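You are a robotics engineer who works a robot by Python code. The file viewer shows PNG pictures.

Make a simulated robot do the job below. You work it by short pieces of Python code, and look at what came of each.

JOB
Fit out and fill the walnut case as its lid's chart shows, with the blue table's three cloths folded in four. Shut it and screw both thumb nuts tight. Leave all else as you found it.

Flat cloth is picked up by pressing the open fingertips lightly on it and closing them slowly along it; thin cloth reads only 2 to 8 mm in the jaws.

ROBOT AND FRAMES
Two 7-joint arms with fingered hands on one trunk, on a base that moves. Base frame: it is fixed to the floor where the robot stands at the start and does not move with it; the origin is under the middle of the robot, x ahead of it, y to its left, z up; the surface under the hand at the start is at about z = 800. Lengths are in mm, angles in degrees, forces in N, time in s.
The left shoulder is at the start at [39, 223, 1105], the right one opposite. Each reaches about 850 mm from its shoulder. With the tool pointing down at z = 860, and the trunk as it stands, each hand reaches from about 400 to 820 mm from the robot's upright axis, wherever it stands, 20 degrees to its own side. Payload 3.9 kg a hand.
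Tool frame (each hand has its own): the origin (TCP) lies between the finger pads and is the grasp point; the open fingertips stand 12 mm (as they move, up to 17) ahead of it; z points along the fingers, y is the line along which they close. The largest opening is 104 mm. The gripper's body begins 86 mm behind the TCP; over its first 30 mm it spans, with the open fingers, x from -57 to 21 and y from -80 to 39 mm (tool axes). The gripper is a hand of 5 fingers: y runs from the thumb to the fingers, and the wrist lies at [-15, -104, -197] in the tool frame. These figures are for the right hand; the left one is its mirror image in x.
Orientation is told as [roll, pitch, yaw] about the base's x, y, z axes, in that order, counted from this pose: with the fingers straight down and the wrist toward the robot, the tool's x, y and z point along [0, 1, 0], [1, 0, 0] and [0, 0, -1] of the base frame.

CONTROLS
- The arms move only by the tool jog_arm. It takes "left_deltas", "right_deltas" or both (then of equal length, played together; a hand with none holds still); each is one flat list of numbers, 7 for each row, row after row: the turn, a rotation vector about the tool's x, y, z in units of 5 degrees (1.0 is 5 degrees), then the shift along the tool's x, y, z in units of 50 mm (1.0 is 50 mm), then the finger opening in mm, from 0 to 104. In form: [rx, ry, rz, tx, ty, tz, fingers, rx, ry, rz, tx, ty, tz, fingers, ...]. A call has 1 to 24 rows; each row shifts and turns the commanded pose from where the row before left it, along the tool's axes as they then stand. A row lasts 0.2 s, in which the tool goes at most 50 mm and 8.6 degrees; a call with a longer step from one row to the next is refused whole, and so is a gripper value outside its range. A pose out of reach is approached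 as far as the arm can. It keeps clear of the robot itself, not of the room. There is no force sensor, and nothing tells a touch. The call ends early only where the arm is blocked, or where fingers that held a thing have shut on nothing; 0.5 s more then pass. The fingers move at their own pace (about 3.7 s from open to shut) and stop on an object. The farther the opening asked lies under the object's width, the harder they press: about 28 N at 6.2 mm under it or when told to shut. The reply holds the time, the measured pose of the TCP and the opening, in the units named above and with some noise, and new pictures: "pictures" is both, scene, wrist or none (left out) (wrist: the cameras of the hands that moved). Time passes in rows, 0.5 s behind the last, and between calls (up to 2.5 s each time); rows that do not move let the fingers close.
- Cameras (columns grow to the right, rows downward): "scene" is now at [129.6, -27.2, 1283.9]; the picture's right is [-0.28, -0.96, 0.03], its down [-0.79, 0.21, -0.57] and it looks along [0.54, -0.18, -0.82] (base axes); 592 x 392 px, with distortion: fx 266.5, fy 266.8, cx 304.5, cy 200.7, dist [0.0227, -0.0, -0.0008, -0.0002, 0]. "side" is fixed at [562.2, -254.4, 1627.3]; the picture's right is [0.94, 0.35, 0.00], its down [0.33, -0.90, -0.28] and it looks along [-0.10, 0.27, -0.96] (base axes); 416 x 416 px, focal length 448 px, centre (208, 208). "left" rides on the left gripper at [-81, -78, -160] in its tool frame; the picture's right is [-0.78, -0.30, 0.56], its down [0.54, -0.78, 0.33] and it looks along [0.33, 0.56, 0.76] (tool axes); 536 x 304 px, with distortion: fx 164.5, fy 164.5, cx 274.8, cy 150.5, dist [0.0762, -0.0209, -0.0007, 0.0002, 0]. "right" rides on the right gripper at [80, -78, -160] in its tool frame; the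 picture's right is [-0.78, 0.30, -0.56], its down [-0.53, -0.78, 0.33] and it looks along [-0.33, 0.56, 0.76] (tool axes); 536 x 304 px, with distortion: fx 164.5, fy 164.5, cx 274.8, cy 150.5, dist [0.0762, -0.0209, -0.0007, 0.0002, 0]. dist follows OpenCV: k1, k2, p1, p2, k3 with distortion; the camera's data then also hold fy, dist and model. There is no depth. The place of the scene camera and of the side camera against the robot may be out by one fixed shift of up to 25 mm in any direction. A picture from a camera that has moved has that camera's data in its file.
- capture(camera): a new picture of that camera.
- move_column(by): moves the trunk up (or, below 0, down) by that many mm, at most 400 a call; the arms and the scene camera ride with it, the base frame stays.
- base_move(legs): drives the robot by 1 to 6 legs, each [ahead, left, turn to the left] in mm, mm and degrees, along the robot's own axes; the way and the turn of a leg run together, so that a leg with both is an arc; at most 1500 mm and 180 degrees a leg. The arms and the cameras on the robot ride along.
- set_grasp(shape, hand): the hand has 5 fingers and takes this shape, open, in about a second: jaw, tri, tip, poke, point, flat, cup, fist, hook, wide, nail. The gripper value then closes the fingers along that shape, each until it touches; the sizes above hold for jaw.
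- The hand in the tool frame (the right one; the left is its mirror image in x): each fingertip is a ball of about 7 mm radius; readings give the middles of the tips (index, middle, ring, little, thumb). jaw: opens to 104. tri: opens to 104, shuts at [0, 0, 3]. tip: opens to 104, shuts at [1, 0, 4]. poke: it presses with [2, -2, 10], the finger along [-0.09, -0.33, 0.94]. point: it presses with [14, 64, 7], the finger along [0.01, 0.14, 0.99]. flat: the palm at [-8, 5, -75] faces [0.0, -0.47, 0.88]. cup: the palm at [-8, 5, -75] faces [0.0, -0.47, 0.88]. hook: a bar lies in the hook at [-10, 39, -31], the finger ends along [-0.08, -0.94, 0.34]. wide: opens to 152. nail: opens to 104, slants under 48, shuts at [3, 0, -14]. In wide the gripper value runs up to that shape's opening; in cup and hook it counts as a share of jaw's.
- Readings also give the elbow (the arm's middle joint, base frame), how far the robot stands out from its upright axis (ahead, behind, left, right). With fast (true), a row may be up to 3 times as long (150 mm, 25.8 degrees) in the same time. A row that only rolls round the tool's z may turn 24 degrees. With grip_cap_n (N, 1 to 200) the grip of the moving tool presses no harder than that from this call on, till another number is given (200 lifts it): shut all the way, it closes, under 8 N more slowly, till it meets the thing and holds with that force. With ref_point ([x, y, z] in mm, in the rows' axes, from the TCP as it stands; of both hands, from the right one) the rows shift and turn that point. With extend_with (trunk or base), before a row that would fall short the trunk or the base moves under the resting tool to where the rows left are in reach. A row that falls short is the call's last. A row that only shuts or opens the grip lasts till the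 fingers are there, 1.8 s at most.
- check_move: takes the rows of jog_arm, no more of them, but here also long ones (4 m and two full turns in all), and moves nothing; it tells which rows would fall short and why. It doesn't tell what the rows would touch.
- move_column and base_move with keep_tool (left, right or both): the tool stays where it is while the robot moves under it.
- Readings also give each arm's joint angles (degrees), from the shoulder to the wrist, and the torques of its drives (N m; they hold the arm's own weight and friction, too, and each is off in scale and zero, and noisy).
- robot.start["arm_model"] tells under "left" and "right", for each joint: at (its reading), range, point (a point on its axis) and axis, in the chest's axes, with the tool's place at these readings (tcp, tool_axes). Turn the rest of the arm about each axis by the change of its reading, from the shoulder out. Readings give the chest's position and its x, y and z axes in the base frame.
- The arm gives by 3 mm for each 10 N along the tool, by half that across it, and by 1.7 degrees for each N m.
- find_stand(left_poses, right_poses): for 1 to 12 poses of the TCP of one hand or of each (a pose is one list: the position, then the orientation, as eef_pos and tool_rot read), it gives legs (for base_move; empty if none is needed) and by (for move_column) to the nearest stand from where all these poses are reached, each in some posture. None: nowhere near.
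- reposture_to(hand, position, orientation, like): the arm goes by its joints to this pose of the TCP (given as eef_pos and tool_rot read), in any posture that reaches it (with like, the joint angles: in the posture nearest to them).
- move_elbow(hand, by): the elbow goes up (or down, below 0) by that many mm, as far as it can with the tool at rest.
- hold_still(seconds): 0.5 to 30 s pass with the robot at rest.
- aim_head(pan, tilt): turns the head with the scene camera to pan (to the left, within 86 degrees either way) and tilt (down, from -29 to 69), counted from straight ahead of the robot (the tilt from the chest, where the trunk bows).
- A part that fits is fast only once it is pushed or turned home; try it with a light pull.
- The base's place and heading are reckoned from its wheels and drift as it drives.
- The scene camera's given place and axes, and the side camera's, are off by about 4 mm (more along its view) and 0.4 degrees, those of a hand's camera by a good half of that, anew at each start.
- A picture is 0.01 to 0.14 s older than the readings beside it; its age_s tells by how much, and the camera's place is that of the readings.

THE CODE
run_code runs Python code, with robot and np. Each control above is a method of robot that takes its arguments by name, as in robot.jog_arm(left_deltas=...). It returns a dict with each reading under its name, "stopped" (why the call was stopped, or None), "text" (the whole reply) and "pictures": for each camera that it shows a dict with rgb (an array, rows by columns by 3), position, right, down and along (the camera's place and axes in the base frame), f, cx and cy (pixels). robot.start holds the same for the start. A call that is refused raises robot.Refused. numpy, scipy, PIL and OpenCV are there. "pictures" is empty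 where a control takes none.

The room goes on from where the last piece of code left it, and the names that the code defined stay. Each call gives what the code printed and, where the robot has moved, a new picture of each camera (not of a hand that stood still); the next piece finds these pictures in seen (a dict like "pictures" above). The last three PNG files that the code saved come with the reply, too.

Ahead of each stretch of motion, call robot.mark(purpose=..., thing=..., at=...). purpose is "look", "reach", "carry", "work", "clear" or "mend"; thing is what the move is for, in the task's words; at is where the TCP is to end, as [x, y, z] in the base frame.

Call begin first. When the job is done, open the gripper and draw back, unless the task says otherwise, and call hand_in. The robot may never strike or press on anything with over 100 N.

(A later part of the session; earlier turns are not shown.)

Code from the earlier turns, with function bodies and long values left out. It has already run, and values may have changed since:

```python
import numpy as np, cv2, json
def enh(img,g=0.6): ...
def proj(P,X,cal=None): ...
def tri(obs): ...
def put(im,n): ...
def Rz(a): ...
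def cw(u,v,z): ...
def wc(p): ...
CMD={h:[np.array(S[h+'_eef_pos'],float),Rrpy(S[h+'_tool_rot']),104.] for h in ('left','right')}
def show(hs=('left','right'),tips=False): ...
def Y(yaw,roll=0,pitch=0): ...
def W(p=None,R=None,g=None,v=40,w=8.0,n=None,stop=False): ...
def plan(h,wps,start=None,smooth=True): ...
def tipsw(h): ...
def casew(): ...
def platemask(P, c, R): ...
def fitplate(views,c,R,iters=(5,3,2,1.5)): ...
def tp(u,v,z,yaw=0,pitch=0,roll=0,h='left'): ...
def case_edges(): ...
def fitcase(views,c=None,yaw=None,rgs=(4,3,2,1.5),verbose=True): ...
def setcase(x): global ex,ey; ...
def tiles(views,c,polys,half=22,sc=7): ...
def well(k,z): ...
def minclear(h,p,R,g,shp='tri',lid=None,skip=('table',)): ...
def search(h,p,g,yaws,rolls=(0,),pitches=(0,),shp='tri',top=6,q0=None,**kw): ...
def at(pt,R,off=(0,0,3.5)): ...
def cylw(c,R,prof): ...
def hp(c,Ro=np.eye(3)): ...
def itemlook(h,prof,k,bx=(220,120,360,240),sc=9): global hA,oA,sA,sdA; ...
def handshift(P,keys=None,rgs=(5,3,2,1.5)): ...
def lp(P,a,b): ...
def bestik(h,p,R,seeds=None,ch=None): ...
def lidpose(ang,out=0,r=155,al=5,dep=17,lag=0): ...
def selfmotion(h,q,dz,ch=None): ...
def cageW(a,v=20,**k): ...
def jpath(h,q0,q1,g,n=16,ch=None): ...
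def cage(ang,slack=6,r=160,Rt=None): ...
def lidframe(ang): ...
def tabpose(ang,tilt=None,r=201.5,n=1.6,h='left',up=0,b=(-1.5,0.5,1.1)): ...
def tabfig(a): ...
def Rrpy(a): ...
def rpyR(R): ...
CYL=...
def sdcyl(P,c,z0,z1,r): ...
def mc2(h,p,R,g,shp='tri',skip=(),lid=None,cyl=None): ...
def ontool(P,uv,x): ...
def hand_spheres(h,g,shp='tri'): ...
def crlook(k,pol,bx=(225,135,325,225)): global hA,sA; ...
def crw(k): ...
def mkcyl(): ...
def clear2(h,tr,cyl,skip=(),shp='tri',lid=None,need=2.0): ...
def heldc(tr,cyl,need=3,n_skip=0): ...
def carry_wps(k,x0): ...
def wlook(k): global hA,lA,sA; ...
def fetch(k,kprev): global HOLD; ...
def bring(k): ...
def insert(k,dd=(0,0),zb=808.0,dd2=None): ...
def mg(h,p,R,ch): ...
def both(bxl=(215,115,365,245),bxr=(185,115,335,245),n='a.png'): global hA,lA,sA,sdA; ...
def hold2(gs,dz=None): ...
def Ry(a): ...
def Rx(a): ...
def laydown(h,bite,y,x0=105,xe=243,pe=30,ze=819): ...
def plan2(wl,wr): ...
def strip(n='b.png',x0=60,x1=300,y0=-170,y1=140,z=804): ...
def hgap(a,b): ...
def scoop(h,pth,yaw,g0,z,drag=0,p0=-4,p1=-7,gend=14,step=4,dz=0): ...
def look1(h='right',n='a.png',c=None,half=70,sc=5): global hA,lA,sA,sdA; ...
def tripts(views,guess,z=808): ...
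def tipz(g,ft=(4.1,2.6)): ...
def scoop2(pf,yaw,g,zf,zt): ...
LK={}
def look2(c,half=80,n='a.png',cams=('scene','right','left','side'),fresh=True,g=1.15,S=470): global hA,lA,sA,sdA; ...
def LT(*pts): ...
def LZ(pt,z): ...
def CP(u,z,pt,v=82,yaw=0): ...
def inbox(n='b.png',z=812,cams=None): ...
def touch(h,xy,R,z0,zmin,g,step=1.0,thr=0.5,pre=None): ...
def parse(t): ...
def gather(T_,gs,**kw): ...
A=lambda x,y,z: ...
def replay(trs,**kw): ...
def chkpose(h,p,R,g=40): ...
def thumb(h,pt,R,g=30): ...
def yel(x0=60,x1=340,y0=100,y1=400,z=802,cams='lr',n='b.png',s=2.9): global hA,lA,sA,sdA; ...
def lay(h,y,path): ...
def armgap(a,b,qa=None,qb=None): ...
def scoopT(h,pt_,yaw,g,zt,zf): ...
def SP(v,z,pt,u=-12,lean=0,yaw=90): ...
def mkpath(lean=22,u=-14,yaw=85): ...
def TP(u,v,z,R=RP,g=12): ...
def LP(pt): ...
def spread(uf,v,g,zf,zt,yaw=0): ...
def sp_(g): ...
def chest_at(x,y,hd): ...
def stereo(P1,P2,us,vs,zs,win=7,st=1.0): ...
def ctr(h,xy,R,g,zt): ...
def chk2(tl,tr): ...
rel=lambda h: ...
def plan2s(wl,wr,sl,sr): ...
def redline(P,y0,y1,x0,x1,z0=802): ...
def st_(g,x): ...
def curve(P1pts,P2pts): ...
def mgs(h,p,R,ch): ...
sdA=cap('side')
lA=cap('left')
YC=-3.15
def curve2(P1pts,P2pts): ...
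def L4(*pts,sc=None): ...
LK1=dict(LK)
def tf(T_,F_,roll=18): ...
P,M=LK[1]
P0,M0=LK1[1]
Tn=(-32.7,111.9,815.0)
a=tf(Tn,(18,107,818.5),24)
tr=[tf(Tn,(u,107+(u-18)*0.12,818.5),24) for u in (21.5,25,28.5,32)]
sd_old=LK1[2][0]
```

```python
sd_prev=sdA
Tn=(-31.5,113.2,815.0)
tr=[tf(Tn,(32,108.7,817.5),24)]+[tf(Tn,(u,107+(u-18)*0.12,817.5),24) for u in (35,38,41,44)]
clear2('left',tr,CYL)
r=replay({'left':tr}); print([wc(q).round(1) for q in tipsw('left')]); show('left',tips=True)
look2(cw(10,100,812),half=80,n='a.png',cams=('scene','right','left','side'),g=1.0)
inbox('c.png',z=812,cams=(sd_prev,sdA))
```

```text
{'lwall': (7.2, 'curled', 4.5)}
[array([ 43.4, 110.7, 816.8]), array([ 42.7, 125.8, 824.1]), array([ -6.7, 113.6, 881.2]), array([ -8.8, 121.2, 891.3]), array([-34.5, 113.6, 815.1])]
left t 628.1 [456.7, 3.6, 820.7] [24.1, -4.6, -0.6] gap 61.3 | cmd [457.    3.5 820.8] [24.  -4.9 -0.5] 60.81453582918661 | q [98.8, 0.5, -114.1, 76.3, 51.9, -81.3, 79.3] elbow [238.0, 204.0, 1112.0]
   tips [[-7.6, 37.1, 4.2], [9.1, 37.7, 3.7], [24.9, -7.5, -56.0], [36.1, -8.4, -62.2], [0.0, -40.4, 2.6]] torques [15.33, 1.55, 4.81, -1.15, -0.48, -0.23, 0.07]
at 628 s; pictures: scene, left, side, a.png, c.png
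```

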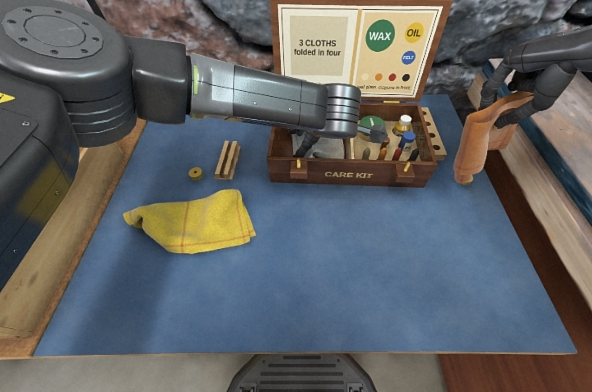

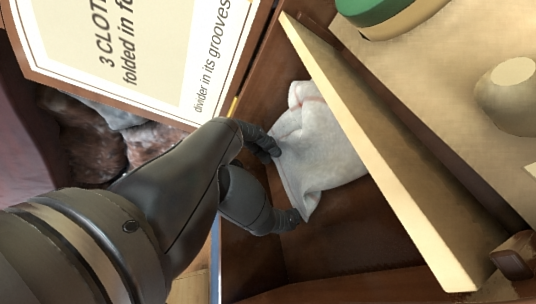

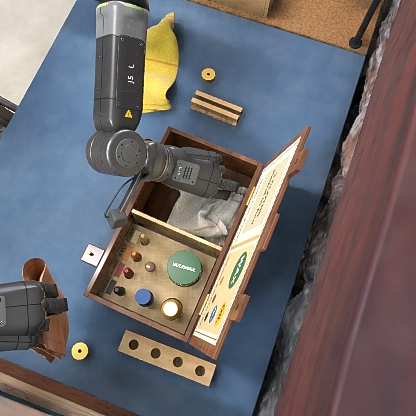

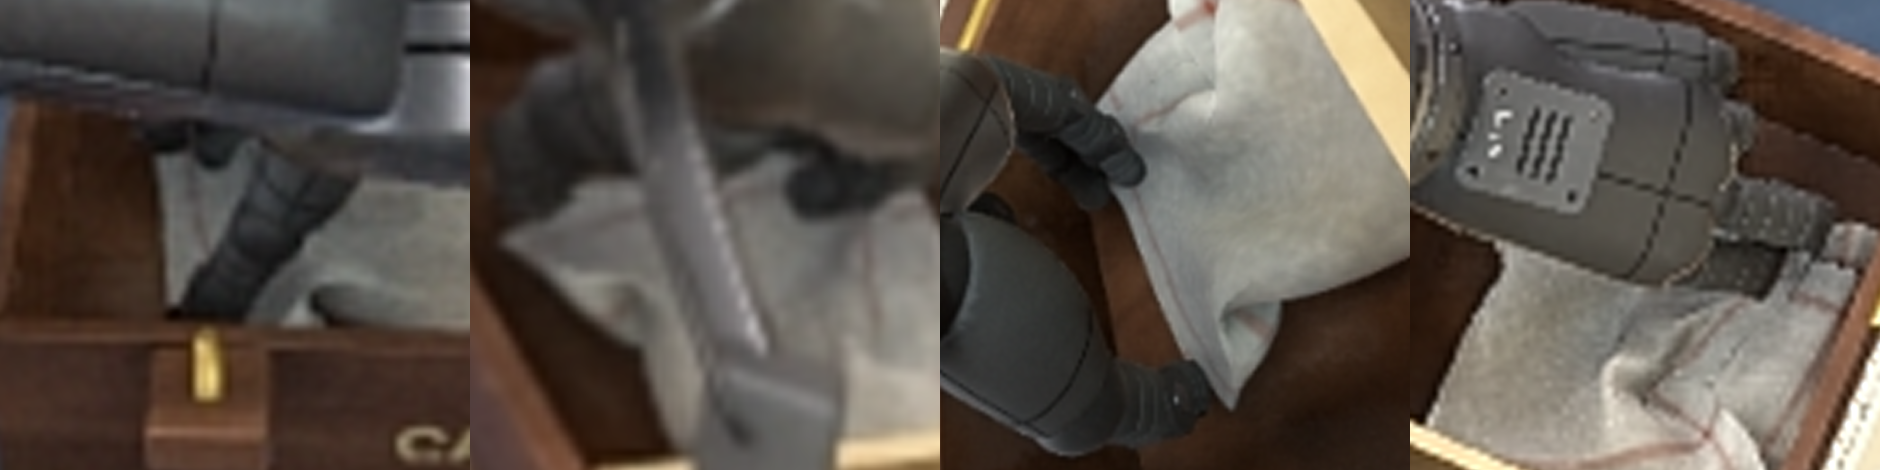

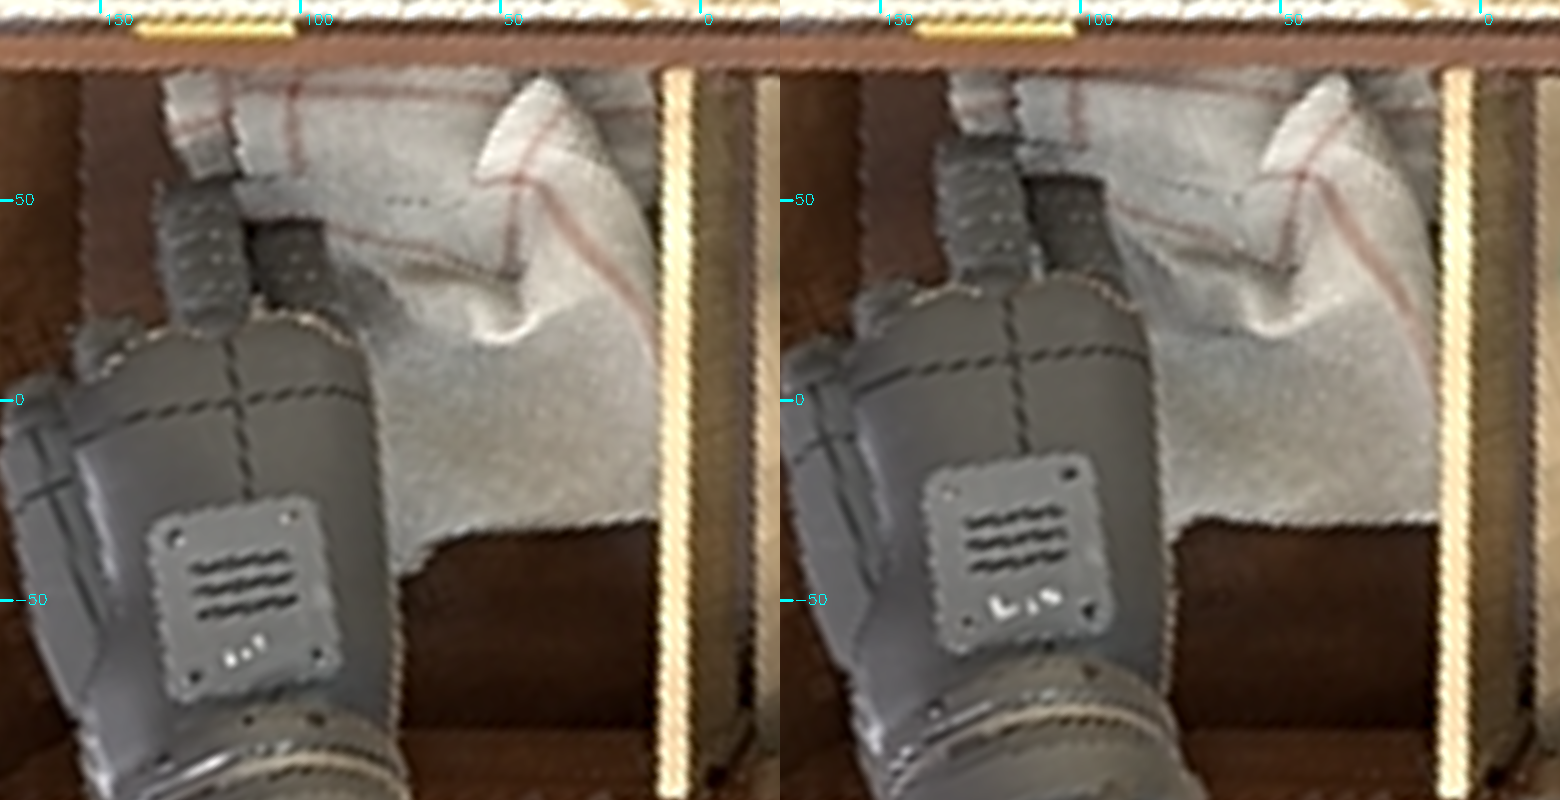

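```python
print('loop corner',wc(LZ((1232,408),807)).round(1))
look2(cw(-22,108,812),half=45,n='a.png',cams=('scene','right','left'),S=640,g=0.8,fresh=False)
look2(cw(65,95,815),half=55,n='b.png',cams=('right','left','side'),S=640,g=0.9,fresh=False)
```

```text
loop corner [-43.9 103.6 807. ]
at 628 s; pictures: a.png, b.png
```

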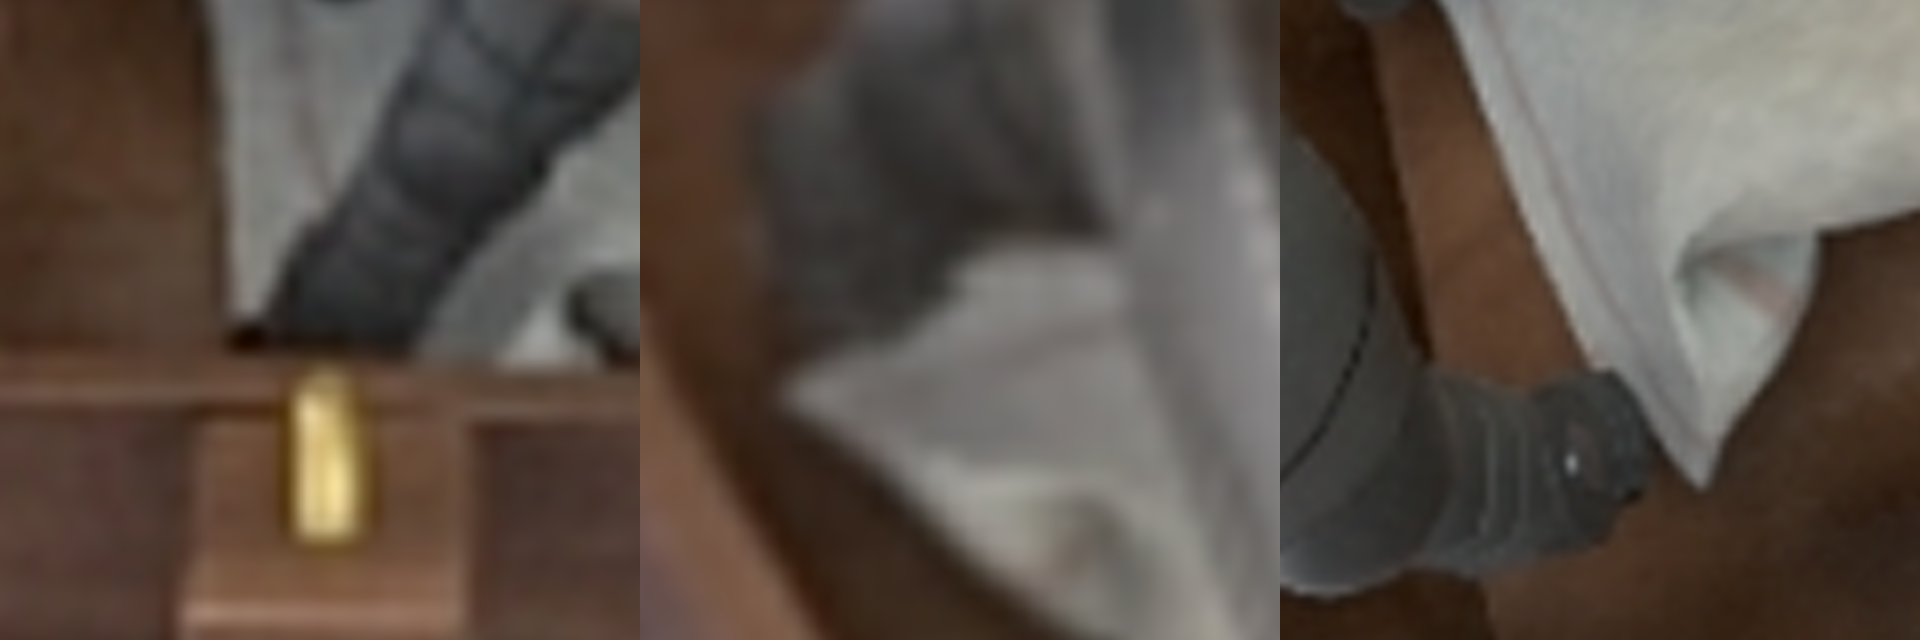

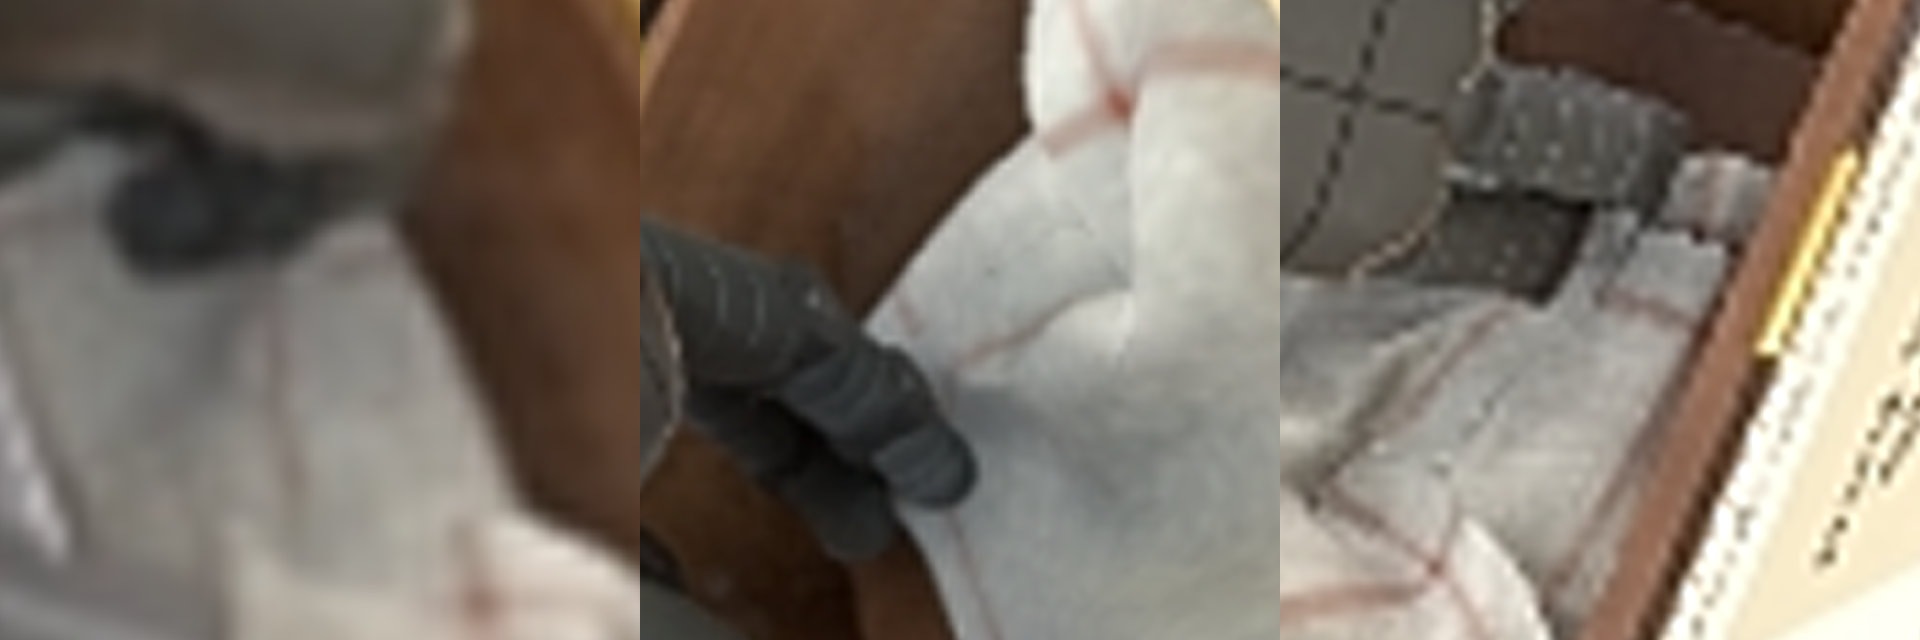

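```python
sd_prev=sdA
Tn=(-30.3,113.4,814.2)
tr=[tf(Tn,(44,110.1,817.6),24)]+[tf(Tn,(u,107+(u-18)*0.14,817.6),24) for u in (47,50,53,56,58)]
clear2('left',tr,CYL)
r=replay({'left':tr}); print([wc(q).round(1) for q in tipsw('left')]); show('left',tips=True)
look2(cw(10,100,812),half=80,n='a.png',cams=('scene','right','left','side'),g=1.0)
inbox('c.png',z=812,cams=(sd_prev,sdA))
```

```text
{'lwall': (5.6, 'curled', 5.0), 'back': (11.3, 'finger', 5.5)}
[array([ 55.1, 112.8, 816.1]), array([ 49.7, 127.9, 824. ]), array([  0.9, 113.3, 883.2]), array([ -1.2, 121.3, 893.6]), array([-26.8, 115.3, 814.9])]
left t 629.9 [464.0, 4.6, 820.7] [24.1, -4.5, 0.6] gap 71.8 | cmd [464.6   4.4 820.4] [24.  -4.8  0.6] 73.63595856239263 | q [98.3, -0.2, -113.8, 73.5, 52.3, -81.2, 78.4] elbow [238.0, 200.0, 1109.0]
   tips [[-8.4, 41.5, 4.9], [9.1, 37.7, 3.7], [24.4, -7.1, -58.4], [36.1, -7.9, -64.6], [0.9, -39.9, 3.3]] torques [15.58, 0.98, 4.45, -1.24, -0.68, -0.05, 0.11]
at 630 s; pictures: scene, left, side, a.png, c.png
```

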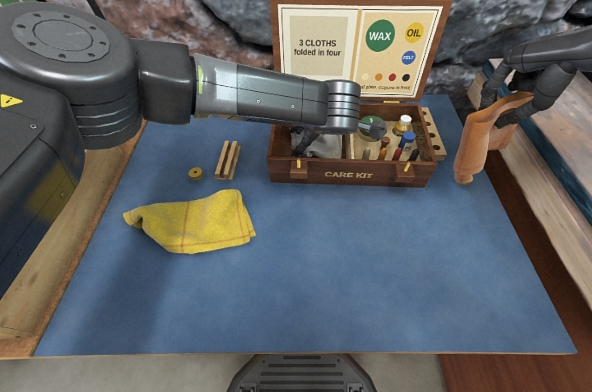

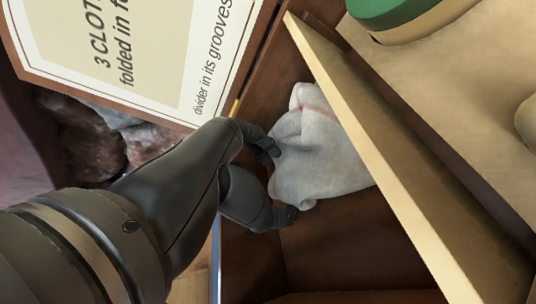

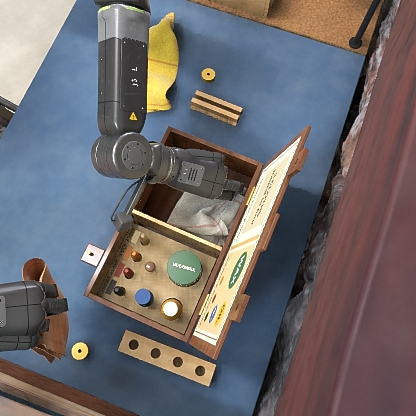

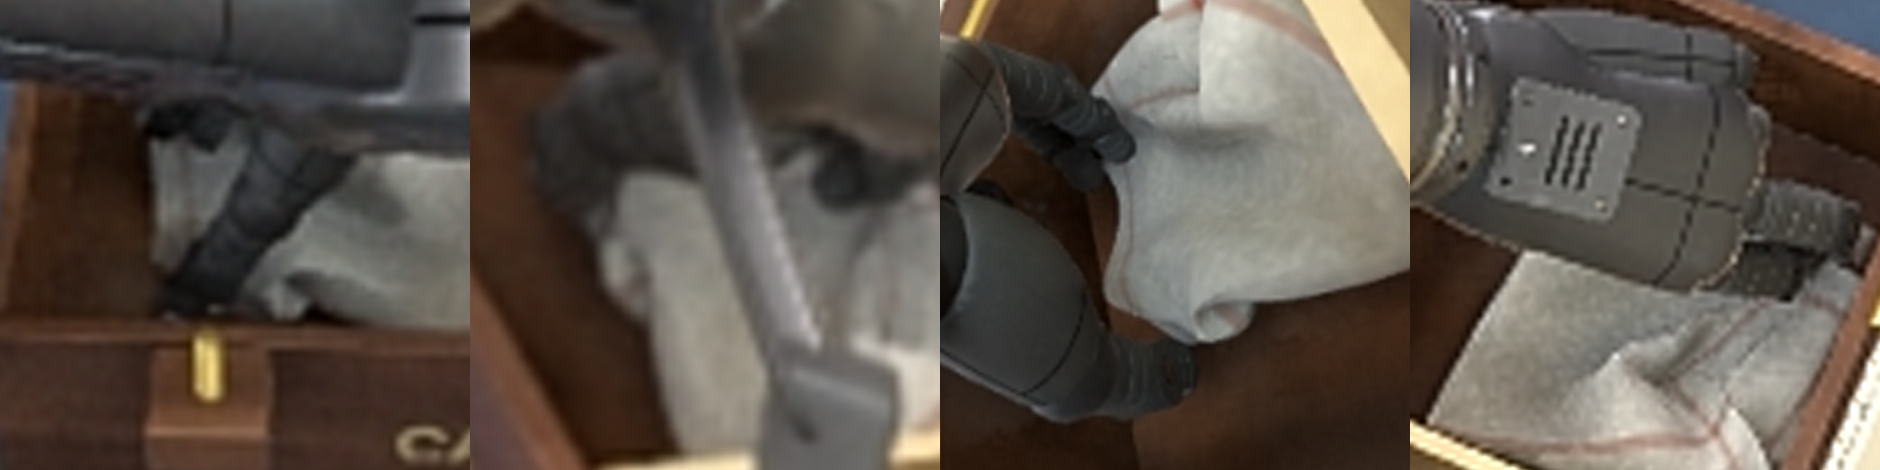

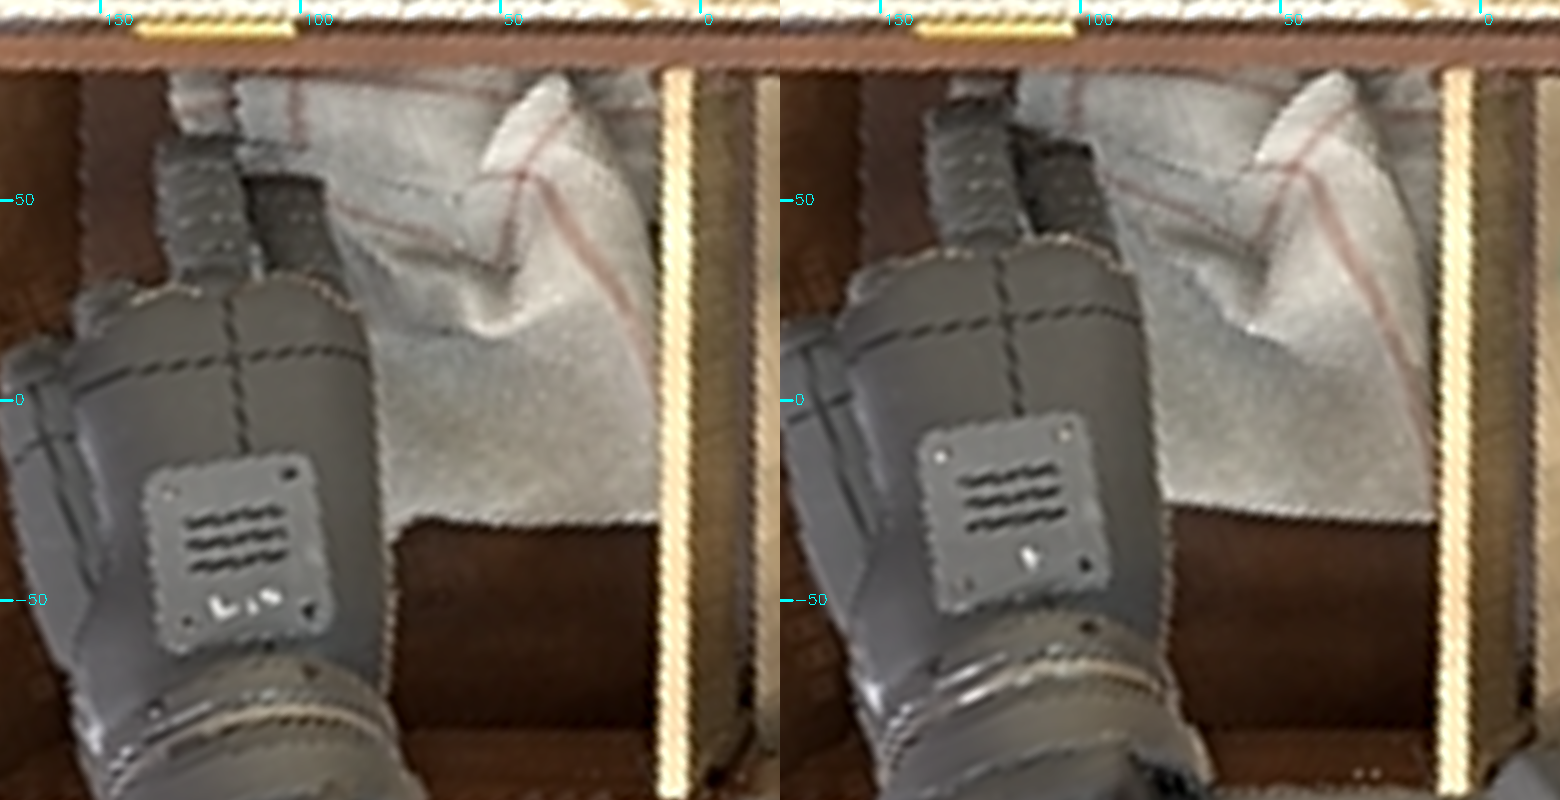

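```python
p,R,g=CMD['left']; up=-R[:,2]
tr=plan('left',[W(p+np.array([0,-1,10]),R,g,v=5),W(p+up*40+np.array([0,0,30]),R,60,v=22),W((440,10,935),Rz(YC)@Y(0,14,-5),50,v=30),W((430,45,975),Y(-6,0,-6),40,v=30)])
clear2('left',tr,CYL)
robot.mark(purpose='clear',thing='grey cloth',at=[float(x) for x in tr[-1][0]])
r=replay({'left':tr}); show('left')
look2(cw(30,70,825),half=100,n='a.png')
inbox('c.png',z=813,cams=(sdA,lA))
```

```text
{'lwall': (5.8, 'curled', 0.0), 'back': (11.2, 'finger', 1.0)}
left t 632.9 [430.8, 44.8, 975.0] [0.0, -6.1, -6.1] gap 40.0 | cmd [430.  45. 975.] [ 0. -6. -6.] 40.0 | q [110.8, 28.2, -98.9, 102.3, 60.9, -71.0, 75.7] elbow [199.0, 357.0, 1180.0]
at 633 s; pictures: scene, left, side, a.png, c.png
```

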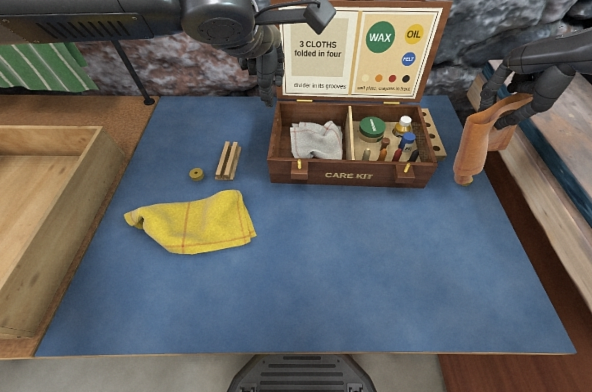

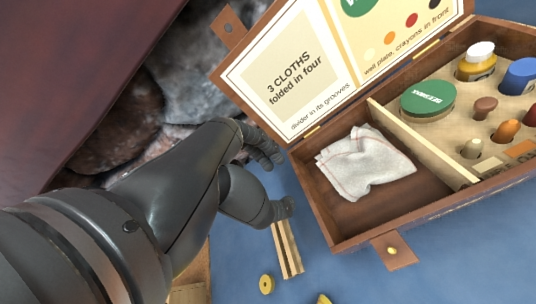

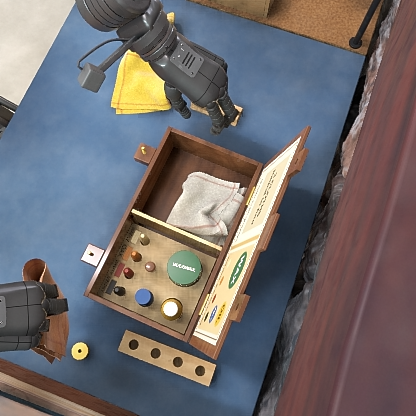

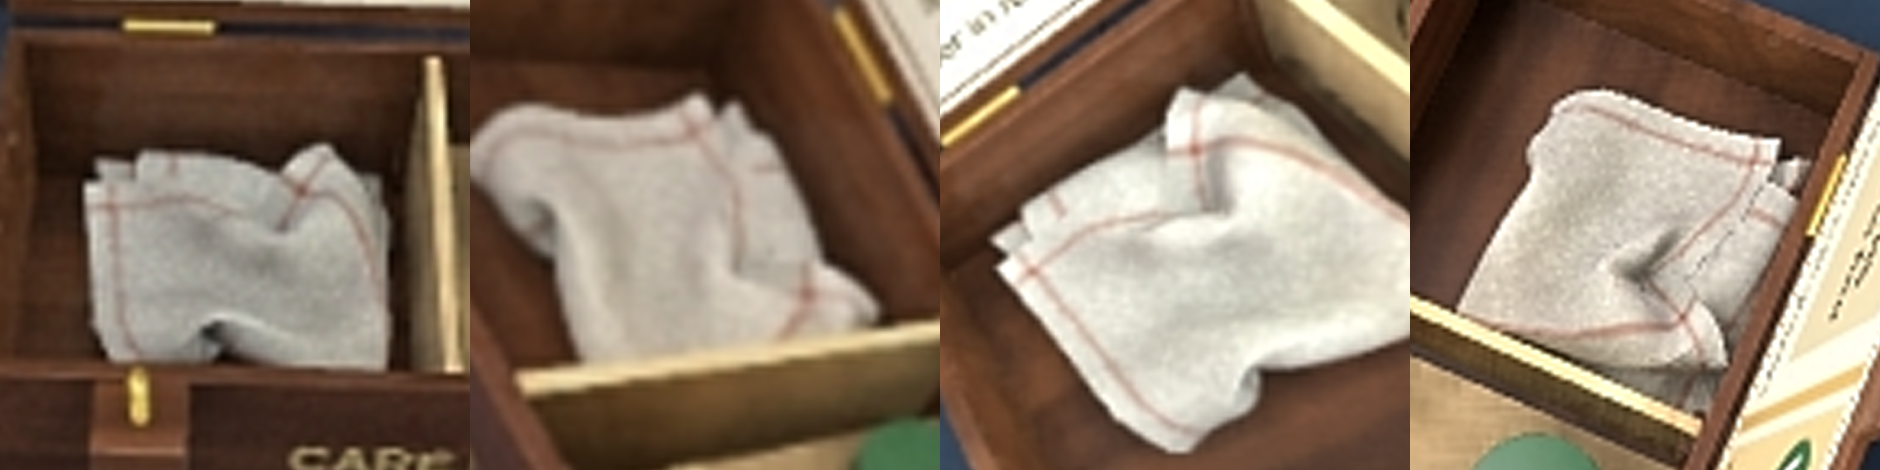

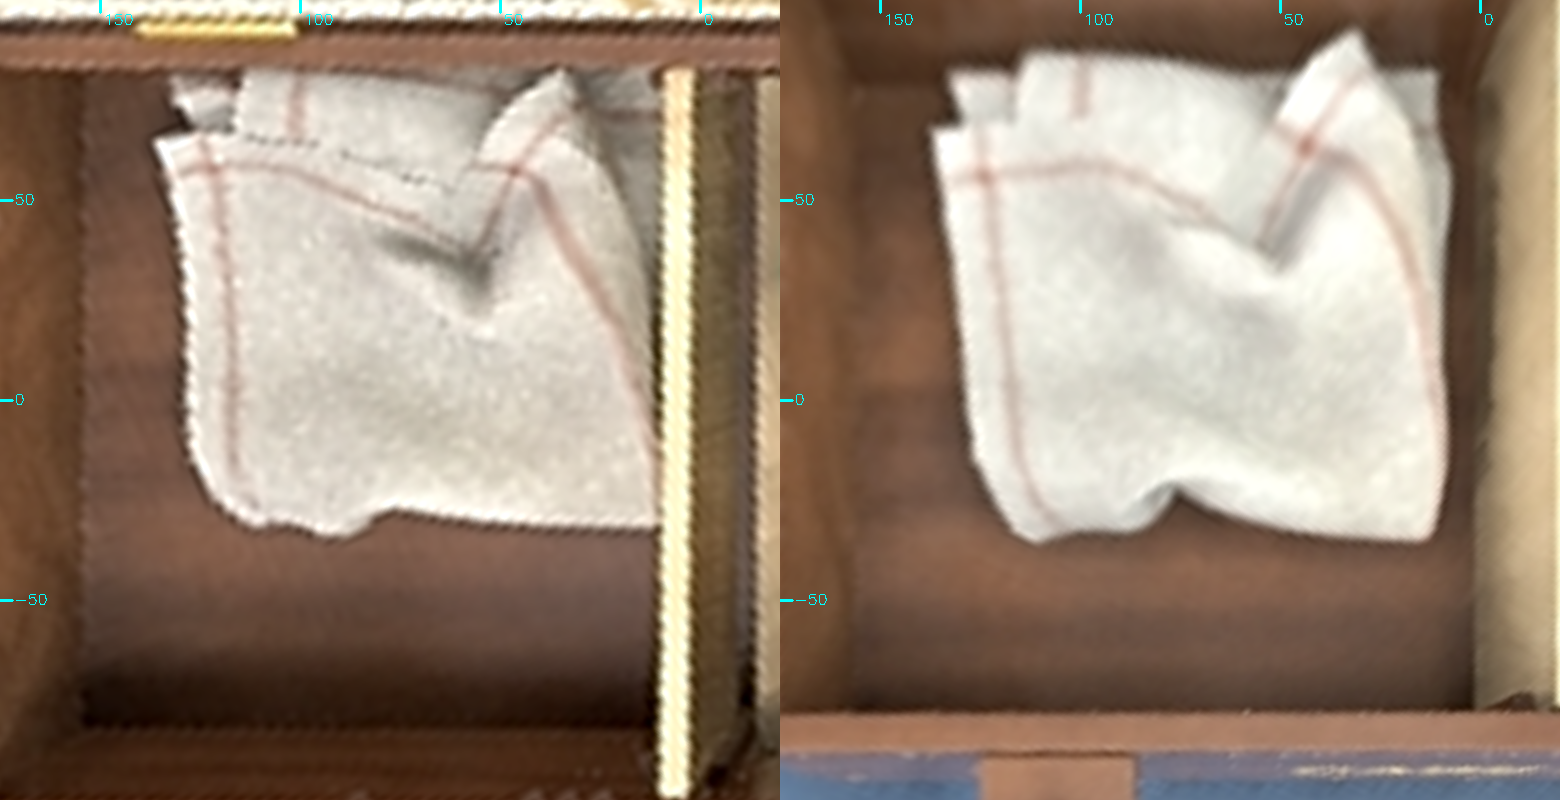

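```python
def WS(v,z,pt,u=-10,sp=30,yaw=90,lean=0,g=0,n=None):
    p,R=SP(v,z,pt,u,lean,yaw); return W(p,R,g,v=sp,n=n)
wr=[W((365,-225,1030),Y(45,0,-3),0,v=35),WS(40,1035,-10,u=-25,sp=38,yaw=75),WS(195,1020,-17,sp=35),WS(232,975,-20,sp=22),WS(212,942,-25,sp=20),WS(160,918,-30,sp=18),WS(118,902,-33,sp=16)]
trR=plan('right',wr)
trL=plan('left',[W((370,150,975),Y(-4,0,-5),40,v=35),W((285,232,915),Y(0,0,-4),40,v=35)])
print(len(trR),len(trL)); print(chk2(trL+[trL[-1]]*(len(trR)-len(trL)),trR)); clear2('right',trR,CYL); clear2('left',trL,CYL)
rest=plan('right',[WS(80,893,-34,sp=15),WS(52,884,-32,sp=12),WS(36,879,-30,sp=10),WS(41,864,-20,sp=8)],start=trR[-1])
for t in rest[::2]+[rest[-1]]: print(wc(t[0]).round(0),mc2('right',*t)[:3])
```

```text
24 9
every row is in reach
left fingertips at the last pose, as now bent (base frame): [[313.0, 224.0, 912.0], [312.0, 241.0, 912.0], [275.0, 257.0, 970.0], [273.0, 268.0, 976.0], [259.0, 232.0, 909.0]]
right fingertips at the last pose, as now bent (base frame): [[434.0, 20.0, 905.0], [451.0, 18.0, 904.0], [464.0, -32.0, 954.0], [476.0, -36.0, 958.0], [439.0, 3.0, 898.0]]
{}
{}
[-10. 113. 901.] [(39.0, 'lwall', 'finger'), (61.5, 'lid', 'wrist'), (64.8, 'front', 'finger')]
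[-10.  88. 895.] [(49.4, 'div', 'thumb'), (58.3, 'lwall', 'finger'), (59.8, 'lid', 'wrist')]
[-10.  65. 888.] [(33.9, 'div', 'thumb'), (59.0, 'lid', 'wrist'), (60.8, 'front', 'finger')]
[-10.  45. 882.] [(18.1, 'div', 'thumb'), (49.2, 'w_cream', 'thumb'), (55.3, 'wax', 'thumb')]
[-10.  38. 872.] [(8.9, 'div', 'thumb'), (44.3, 'w_cream', 'thumb'), (50.1, 'wax', 'thumb')]
[-10.  41. 864.] [(8.7, 'div', 'thumb'), (44.5, 'w_cream', 'thumb'), (50.2, 'wax', 'thumb')]
[-10.  41. 864.] [(8.7, 'div', 'thumb'), (44.5, 'w_cream', 'thumb'), (50.2, 'wax', 'thumb')]
at 633 s; pictures: scene, side
```

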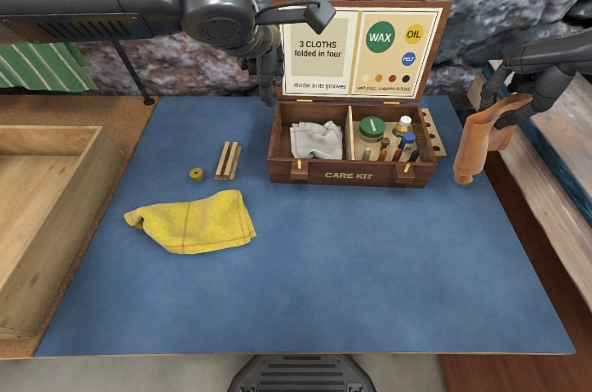

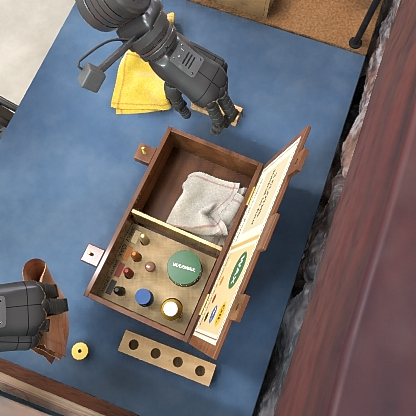

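```python
wr=[W((365,-225,1030),Y(45,0,-3),0,v=30),WS(40,1035,-10,u=-25,sp=34,yaw=75),WS(195,1020,-17,u=-6,sp=30),WS(232,980,-20,u=-6,sp=20),WS(222,950,-24,u=-6,sp=16)]
trR=plan('right',wr); clear2('right',trR,CYL)
robot.mark(purpose='carry',thing='orange cloth',at=[float(x) for x in SP(41,864,-20,-6)[0]])
r=replay({'left':trL,'right':trR}); show(tips=True)
look2(cw(-6,205,895),half=120,n='a.png')
```

```text
{}
left t 638.3 [285.7, 232.8, 913.9] [-0.3, -3.9, 0.0] gap 40.5 | cmd [285. 232. 915.] [-0. -4.  0.] 40.0 | q [111.2, 69.8, -106.6, 139.4, 51.7, -72.1, 77.5] elbow [40.0, 521.0, 1133.0]
   tips [[-9.6, 26.9, 4.6], [8.8, 26.7, 4.5], [25.0, -7.2, -56.1], [36.2, -7.8, -61.7], [-0.6, -28.0, 2.9]] torques [9.29, -2.5, 6.0, 0.11, -0.63, 0.14, 0.06]
right t 638.3 [452.2, 111.5, 949.4] [0.1, -23.7, 86.9] gap 7.8 | cmd [451.  111.8 950. ] [ -0.  -24.   86.9] 0.0 | q [88.3, 10.5, -77.3, 57.8, 124.0, -52.7, -55.7] elbow [231.0, -267.0, 1065.0]
   tips [[9.3, 9.9, 3.9], [-8.9, 10.2, 3.0], [-24.9, -3.2, -64.7], [-37.0, -4.7, -69.6], [1.4, -6.6, 0.6]] torques [17.82, 0.16, 8.11, 2.04, 0.79, 0.7, 0.03]
at 639 s; pictures: scene, right, left, side, a.png
```

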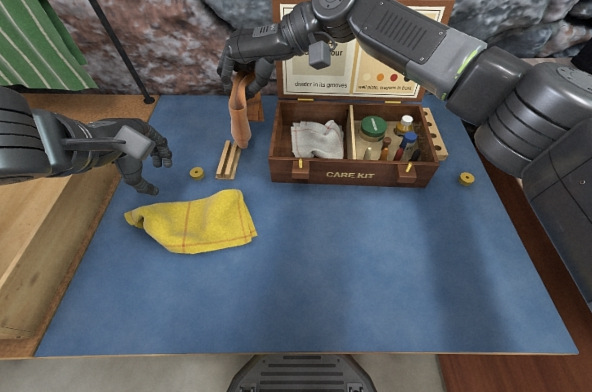

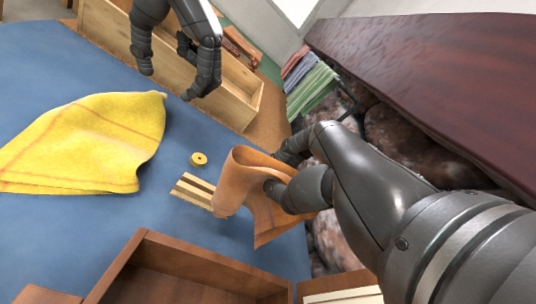

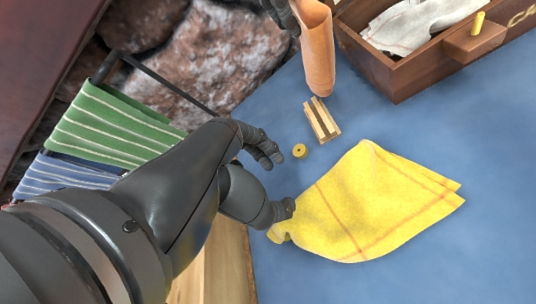

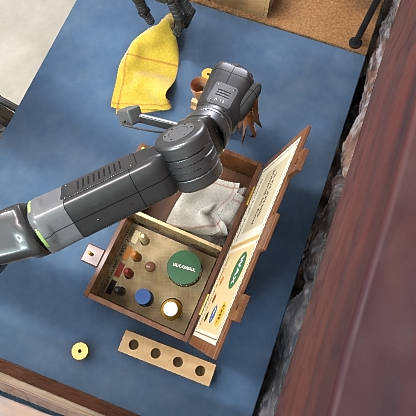

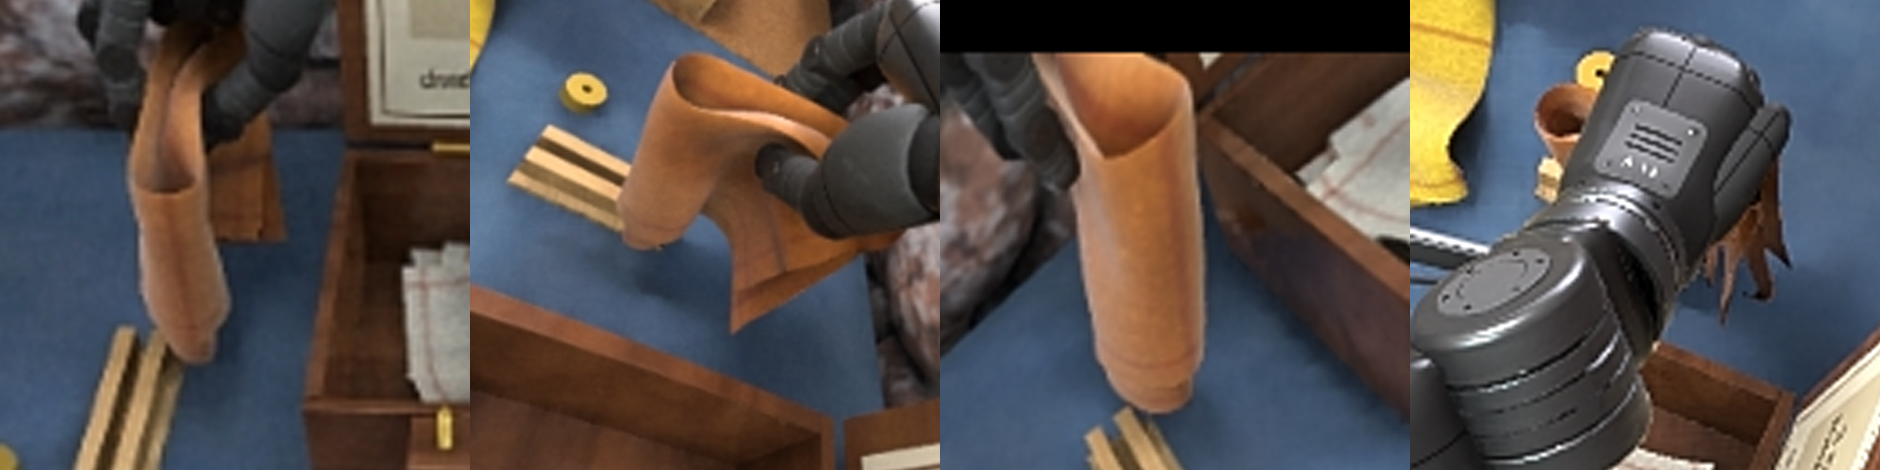

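```python
for pts in (((284,240),(735,333)),((284,240),(1726,322)),((735,333),(1726,322)),((284,240),(1790,265)),((284,240),(1770,297)),((195,362),(642,248),(1160,412)),((160,192),(1105,158))):
    p,e=LT(*pts); print(pts,wc(p).round(1),round(float(e),1))
look2(cw(40,200,880),half=70,n='b.png',fresh=False,g=0.8)
```

```text
((284, 240), (735, 333)) [ 46.  193.9 849.4] 0.2
((284, 240), (1726, 322)) [ 44.2 195.6 852.1] 0.8
((735, 333), (1726, 322)) [ 44.6 193.8 851.8] 1.5
((284, 240), (1790, 265)) [ 61.5 222.6 848.2] 11.0
((284, 240), (1770, 297)) [ 58.7 211.3 845.6] 6.2
((195, 362), (642, 248), (1160, 412)) [ -3.8 240.2 809.4] 1.6
((160, 192), (1105, 158)) [-49.1 221.3 957.9] 3.2
at 639 s; pictures: b.png
```

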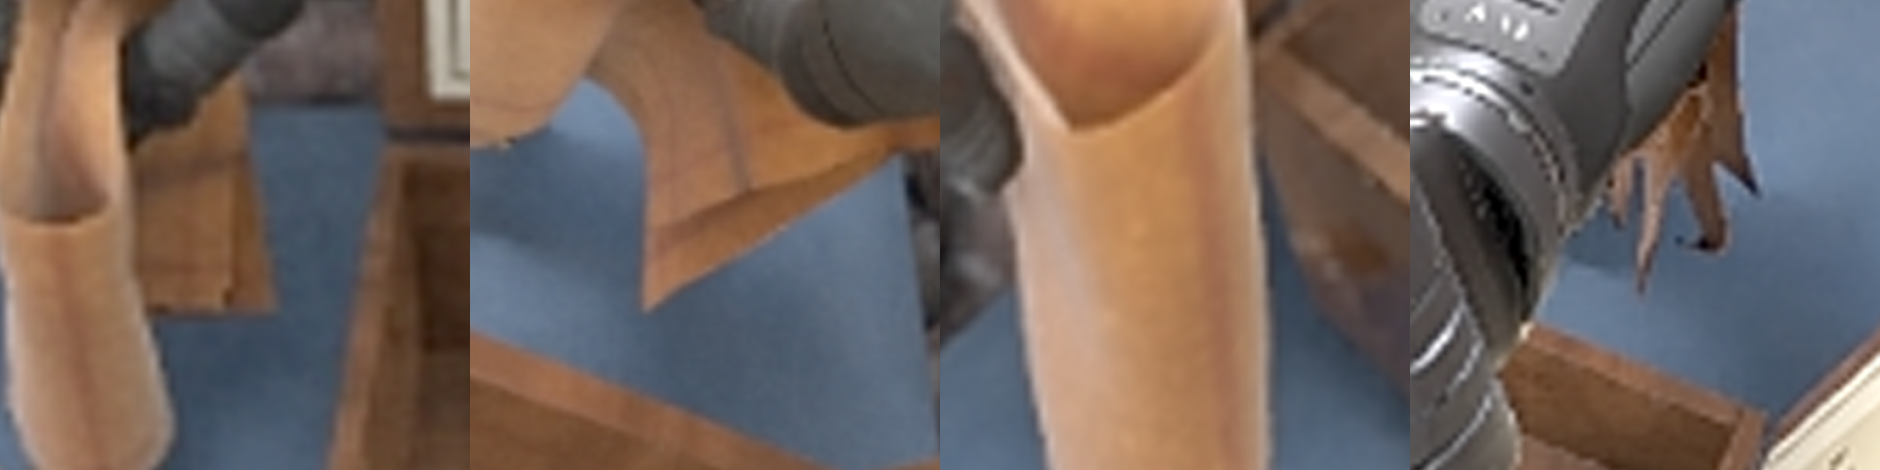

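```python
trR=plan('right',[WS(200,936,-26,u=-6,sp=14),WS(160,918,-30,u=-6,sp=14),WS(118,902,-33,u=-6,sp=14),WS(92,896,-34,u=-6,sp=13)]); clear2('right',trR,CYL)
r=replay({'right':trR}); show('right',tips=True)
look2(cw(-6,130,880),half=110,n='a.png')
```

```text
{}
right t 642.2 [443.8, -18.7, 896.0] [0.4, -33.8, 86.9] gap 7.4 | cmd [443.9 -18.  896. ] [  0.  -34.   86.8] 0.0 | q [73.0, 28.3, -66.2, 66.5, 131.9, -57.6, -73.3] elbow [184.0, -366.0, 996.0]
   tips [[9.3, 9.9, 3.9], [-9.4, 9.4, 3.1], [-24.9, -3.2, -64.7], [-37.0, -4.7, -69.6], [1.9, -6.2, 2.3]] torques [16.09, 1.14, 8.24, 2.91, 1.09, 0.2, -0.03]
at 643 s; pictures: scene, right, side, a.png
```

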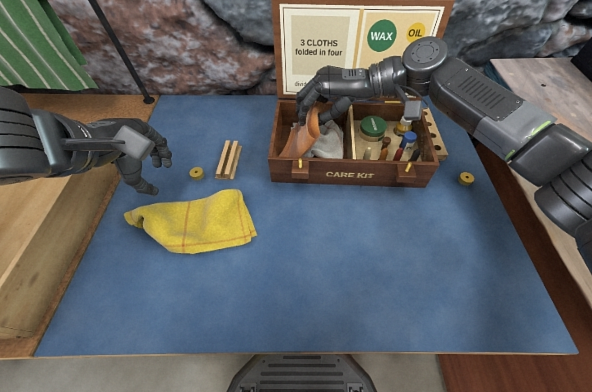

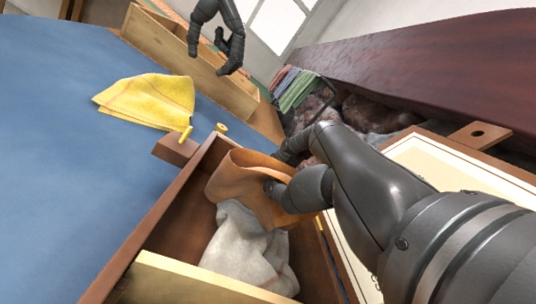

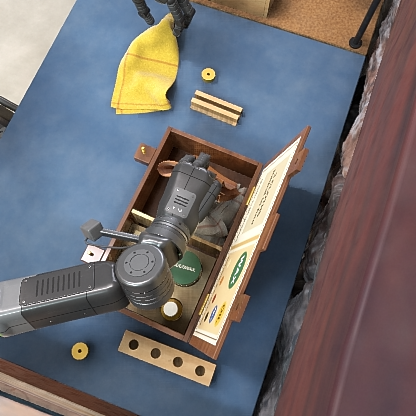

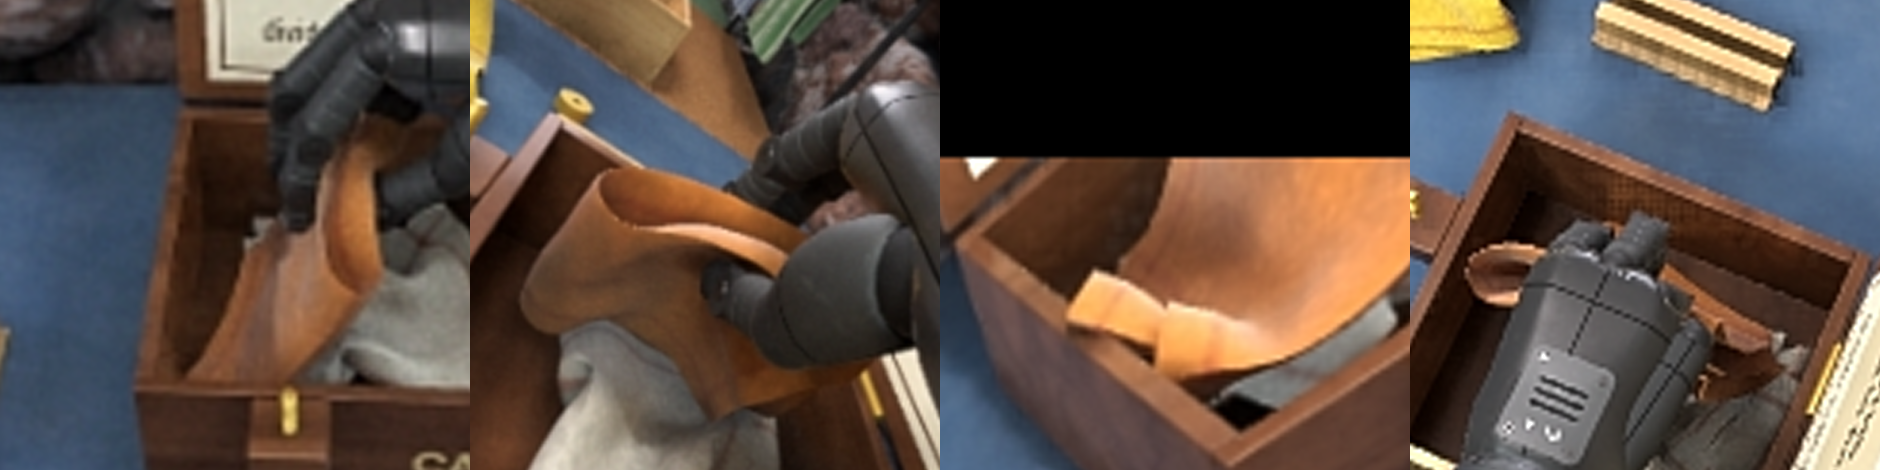

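```python
look2(cw(10,110,845),half=85,n='a.png',cams=('scene','right','side'),S=640,fresh=False,g=0.75)
LK1=dict(LK)
put(cv2.resize(enh(lA['rgb'],0.9)[0:80,320:500],None,fx=6,fy=6,interpolation=cv2.INTER_CUBIC),'b.png')
```

```text
at 643 s; pictures: a.png, b.png
```

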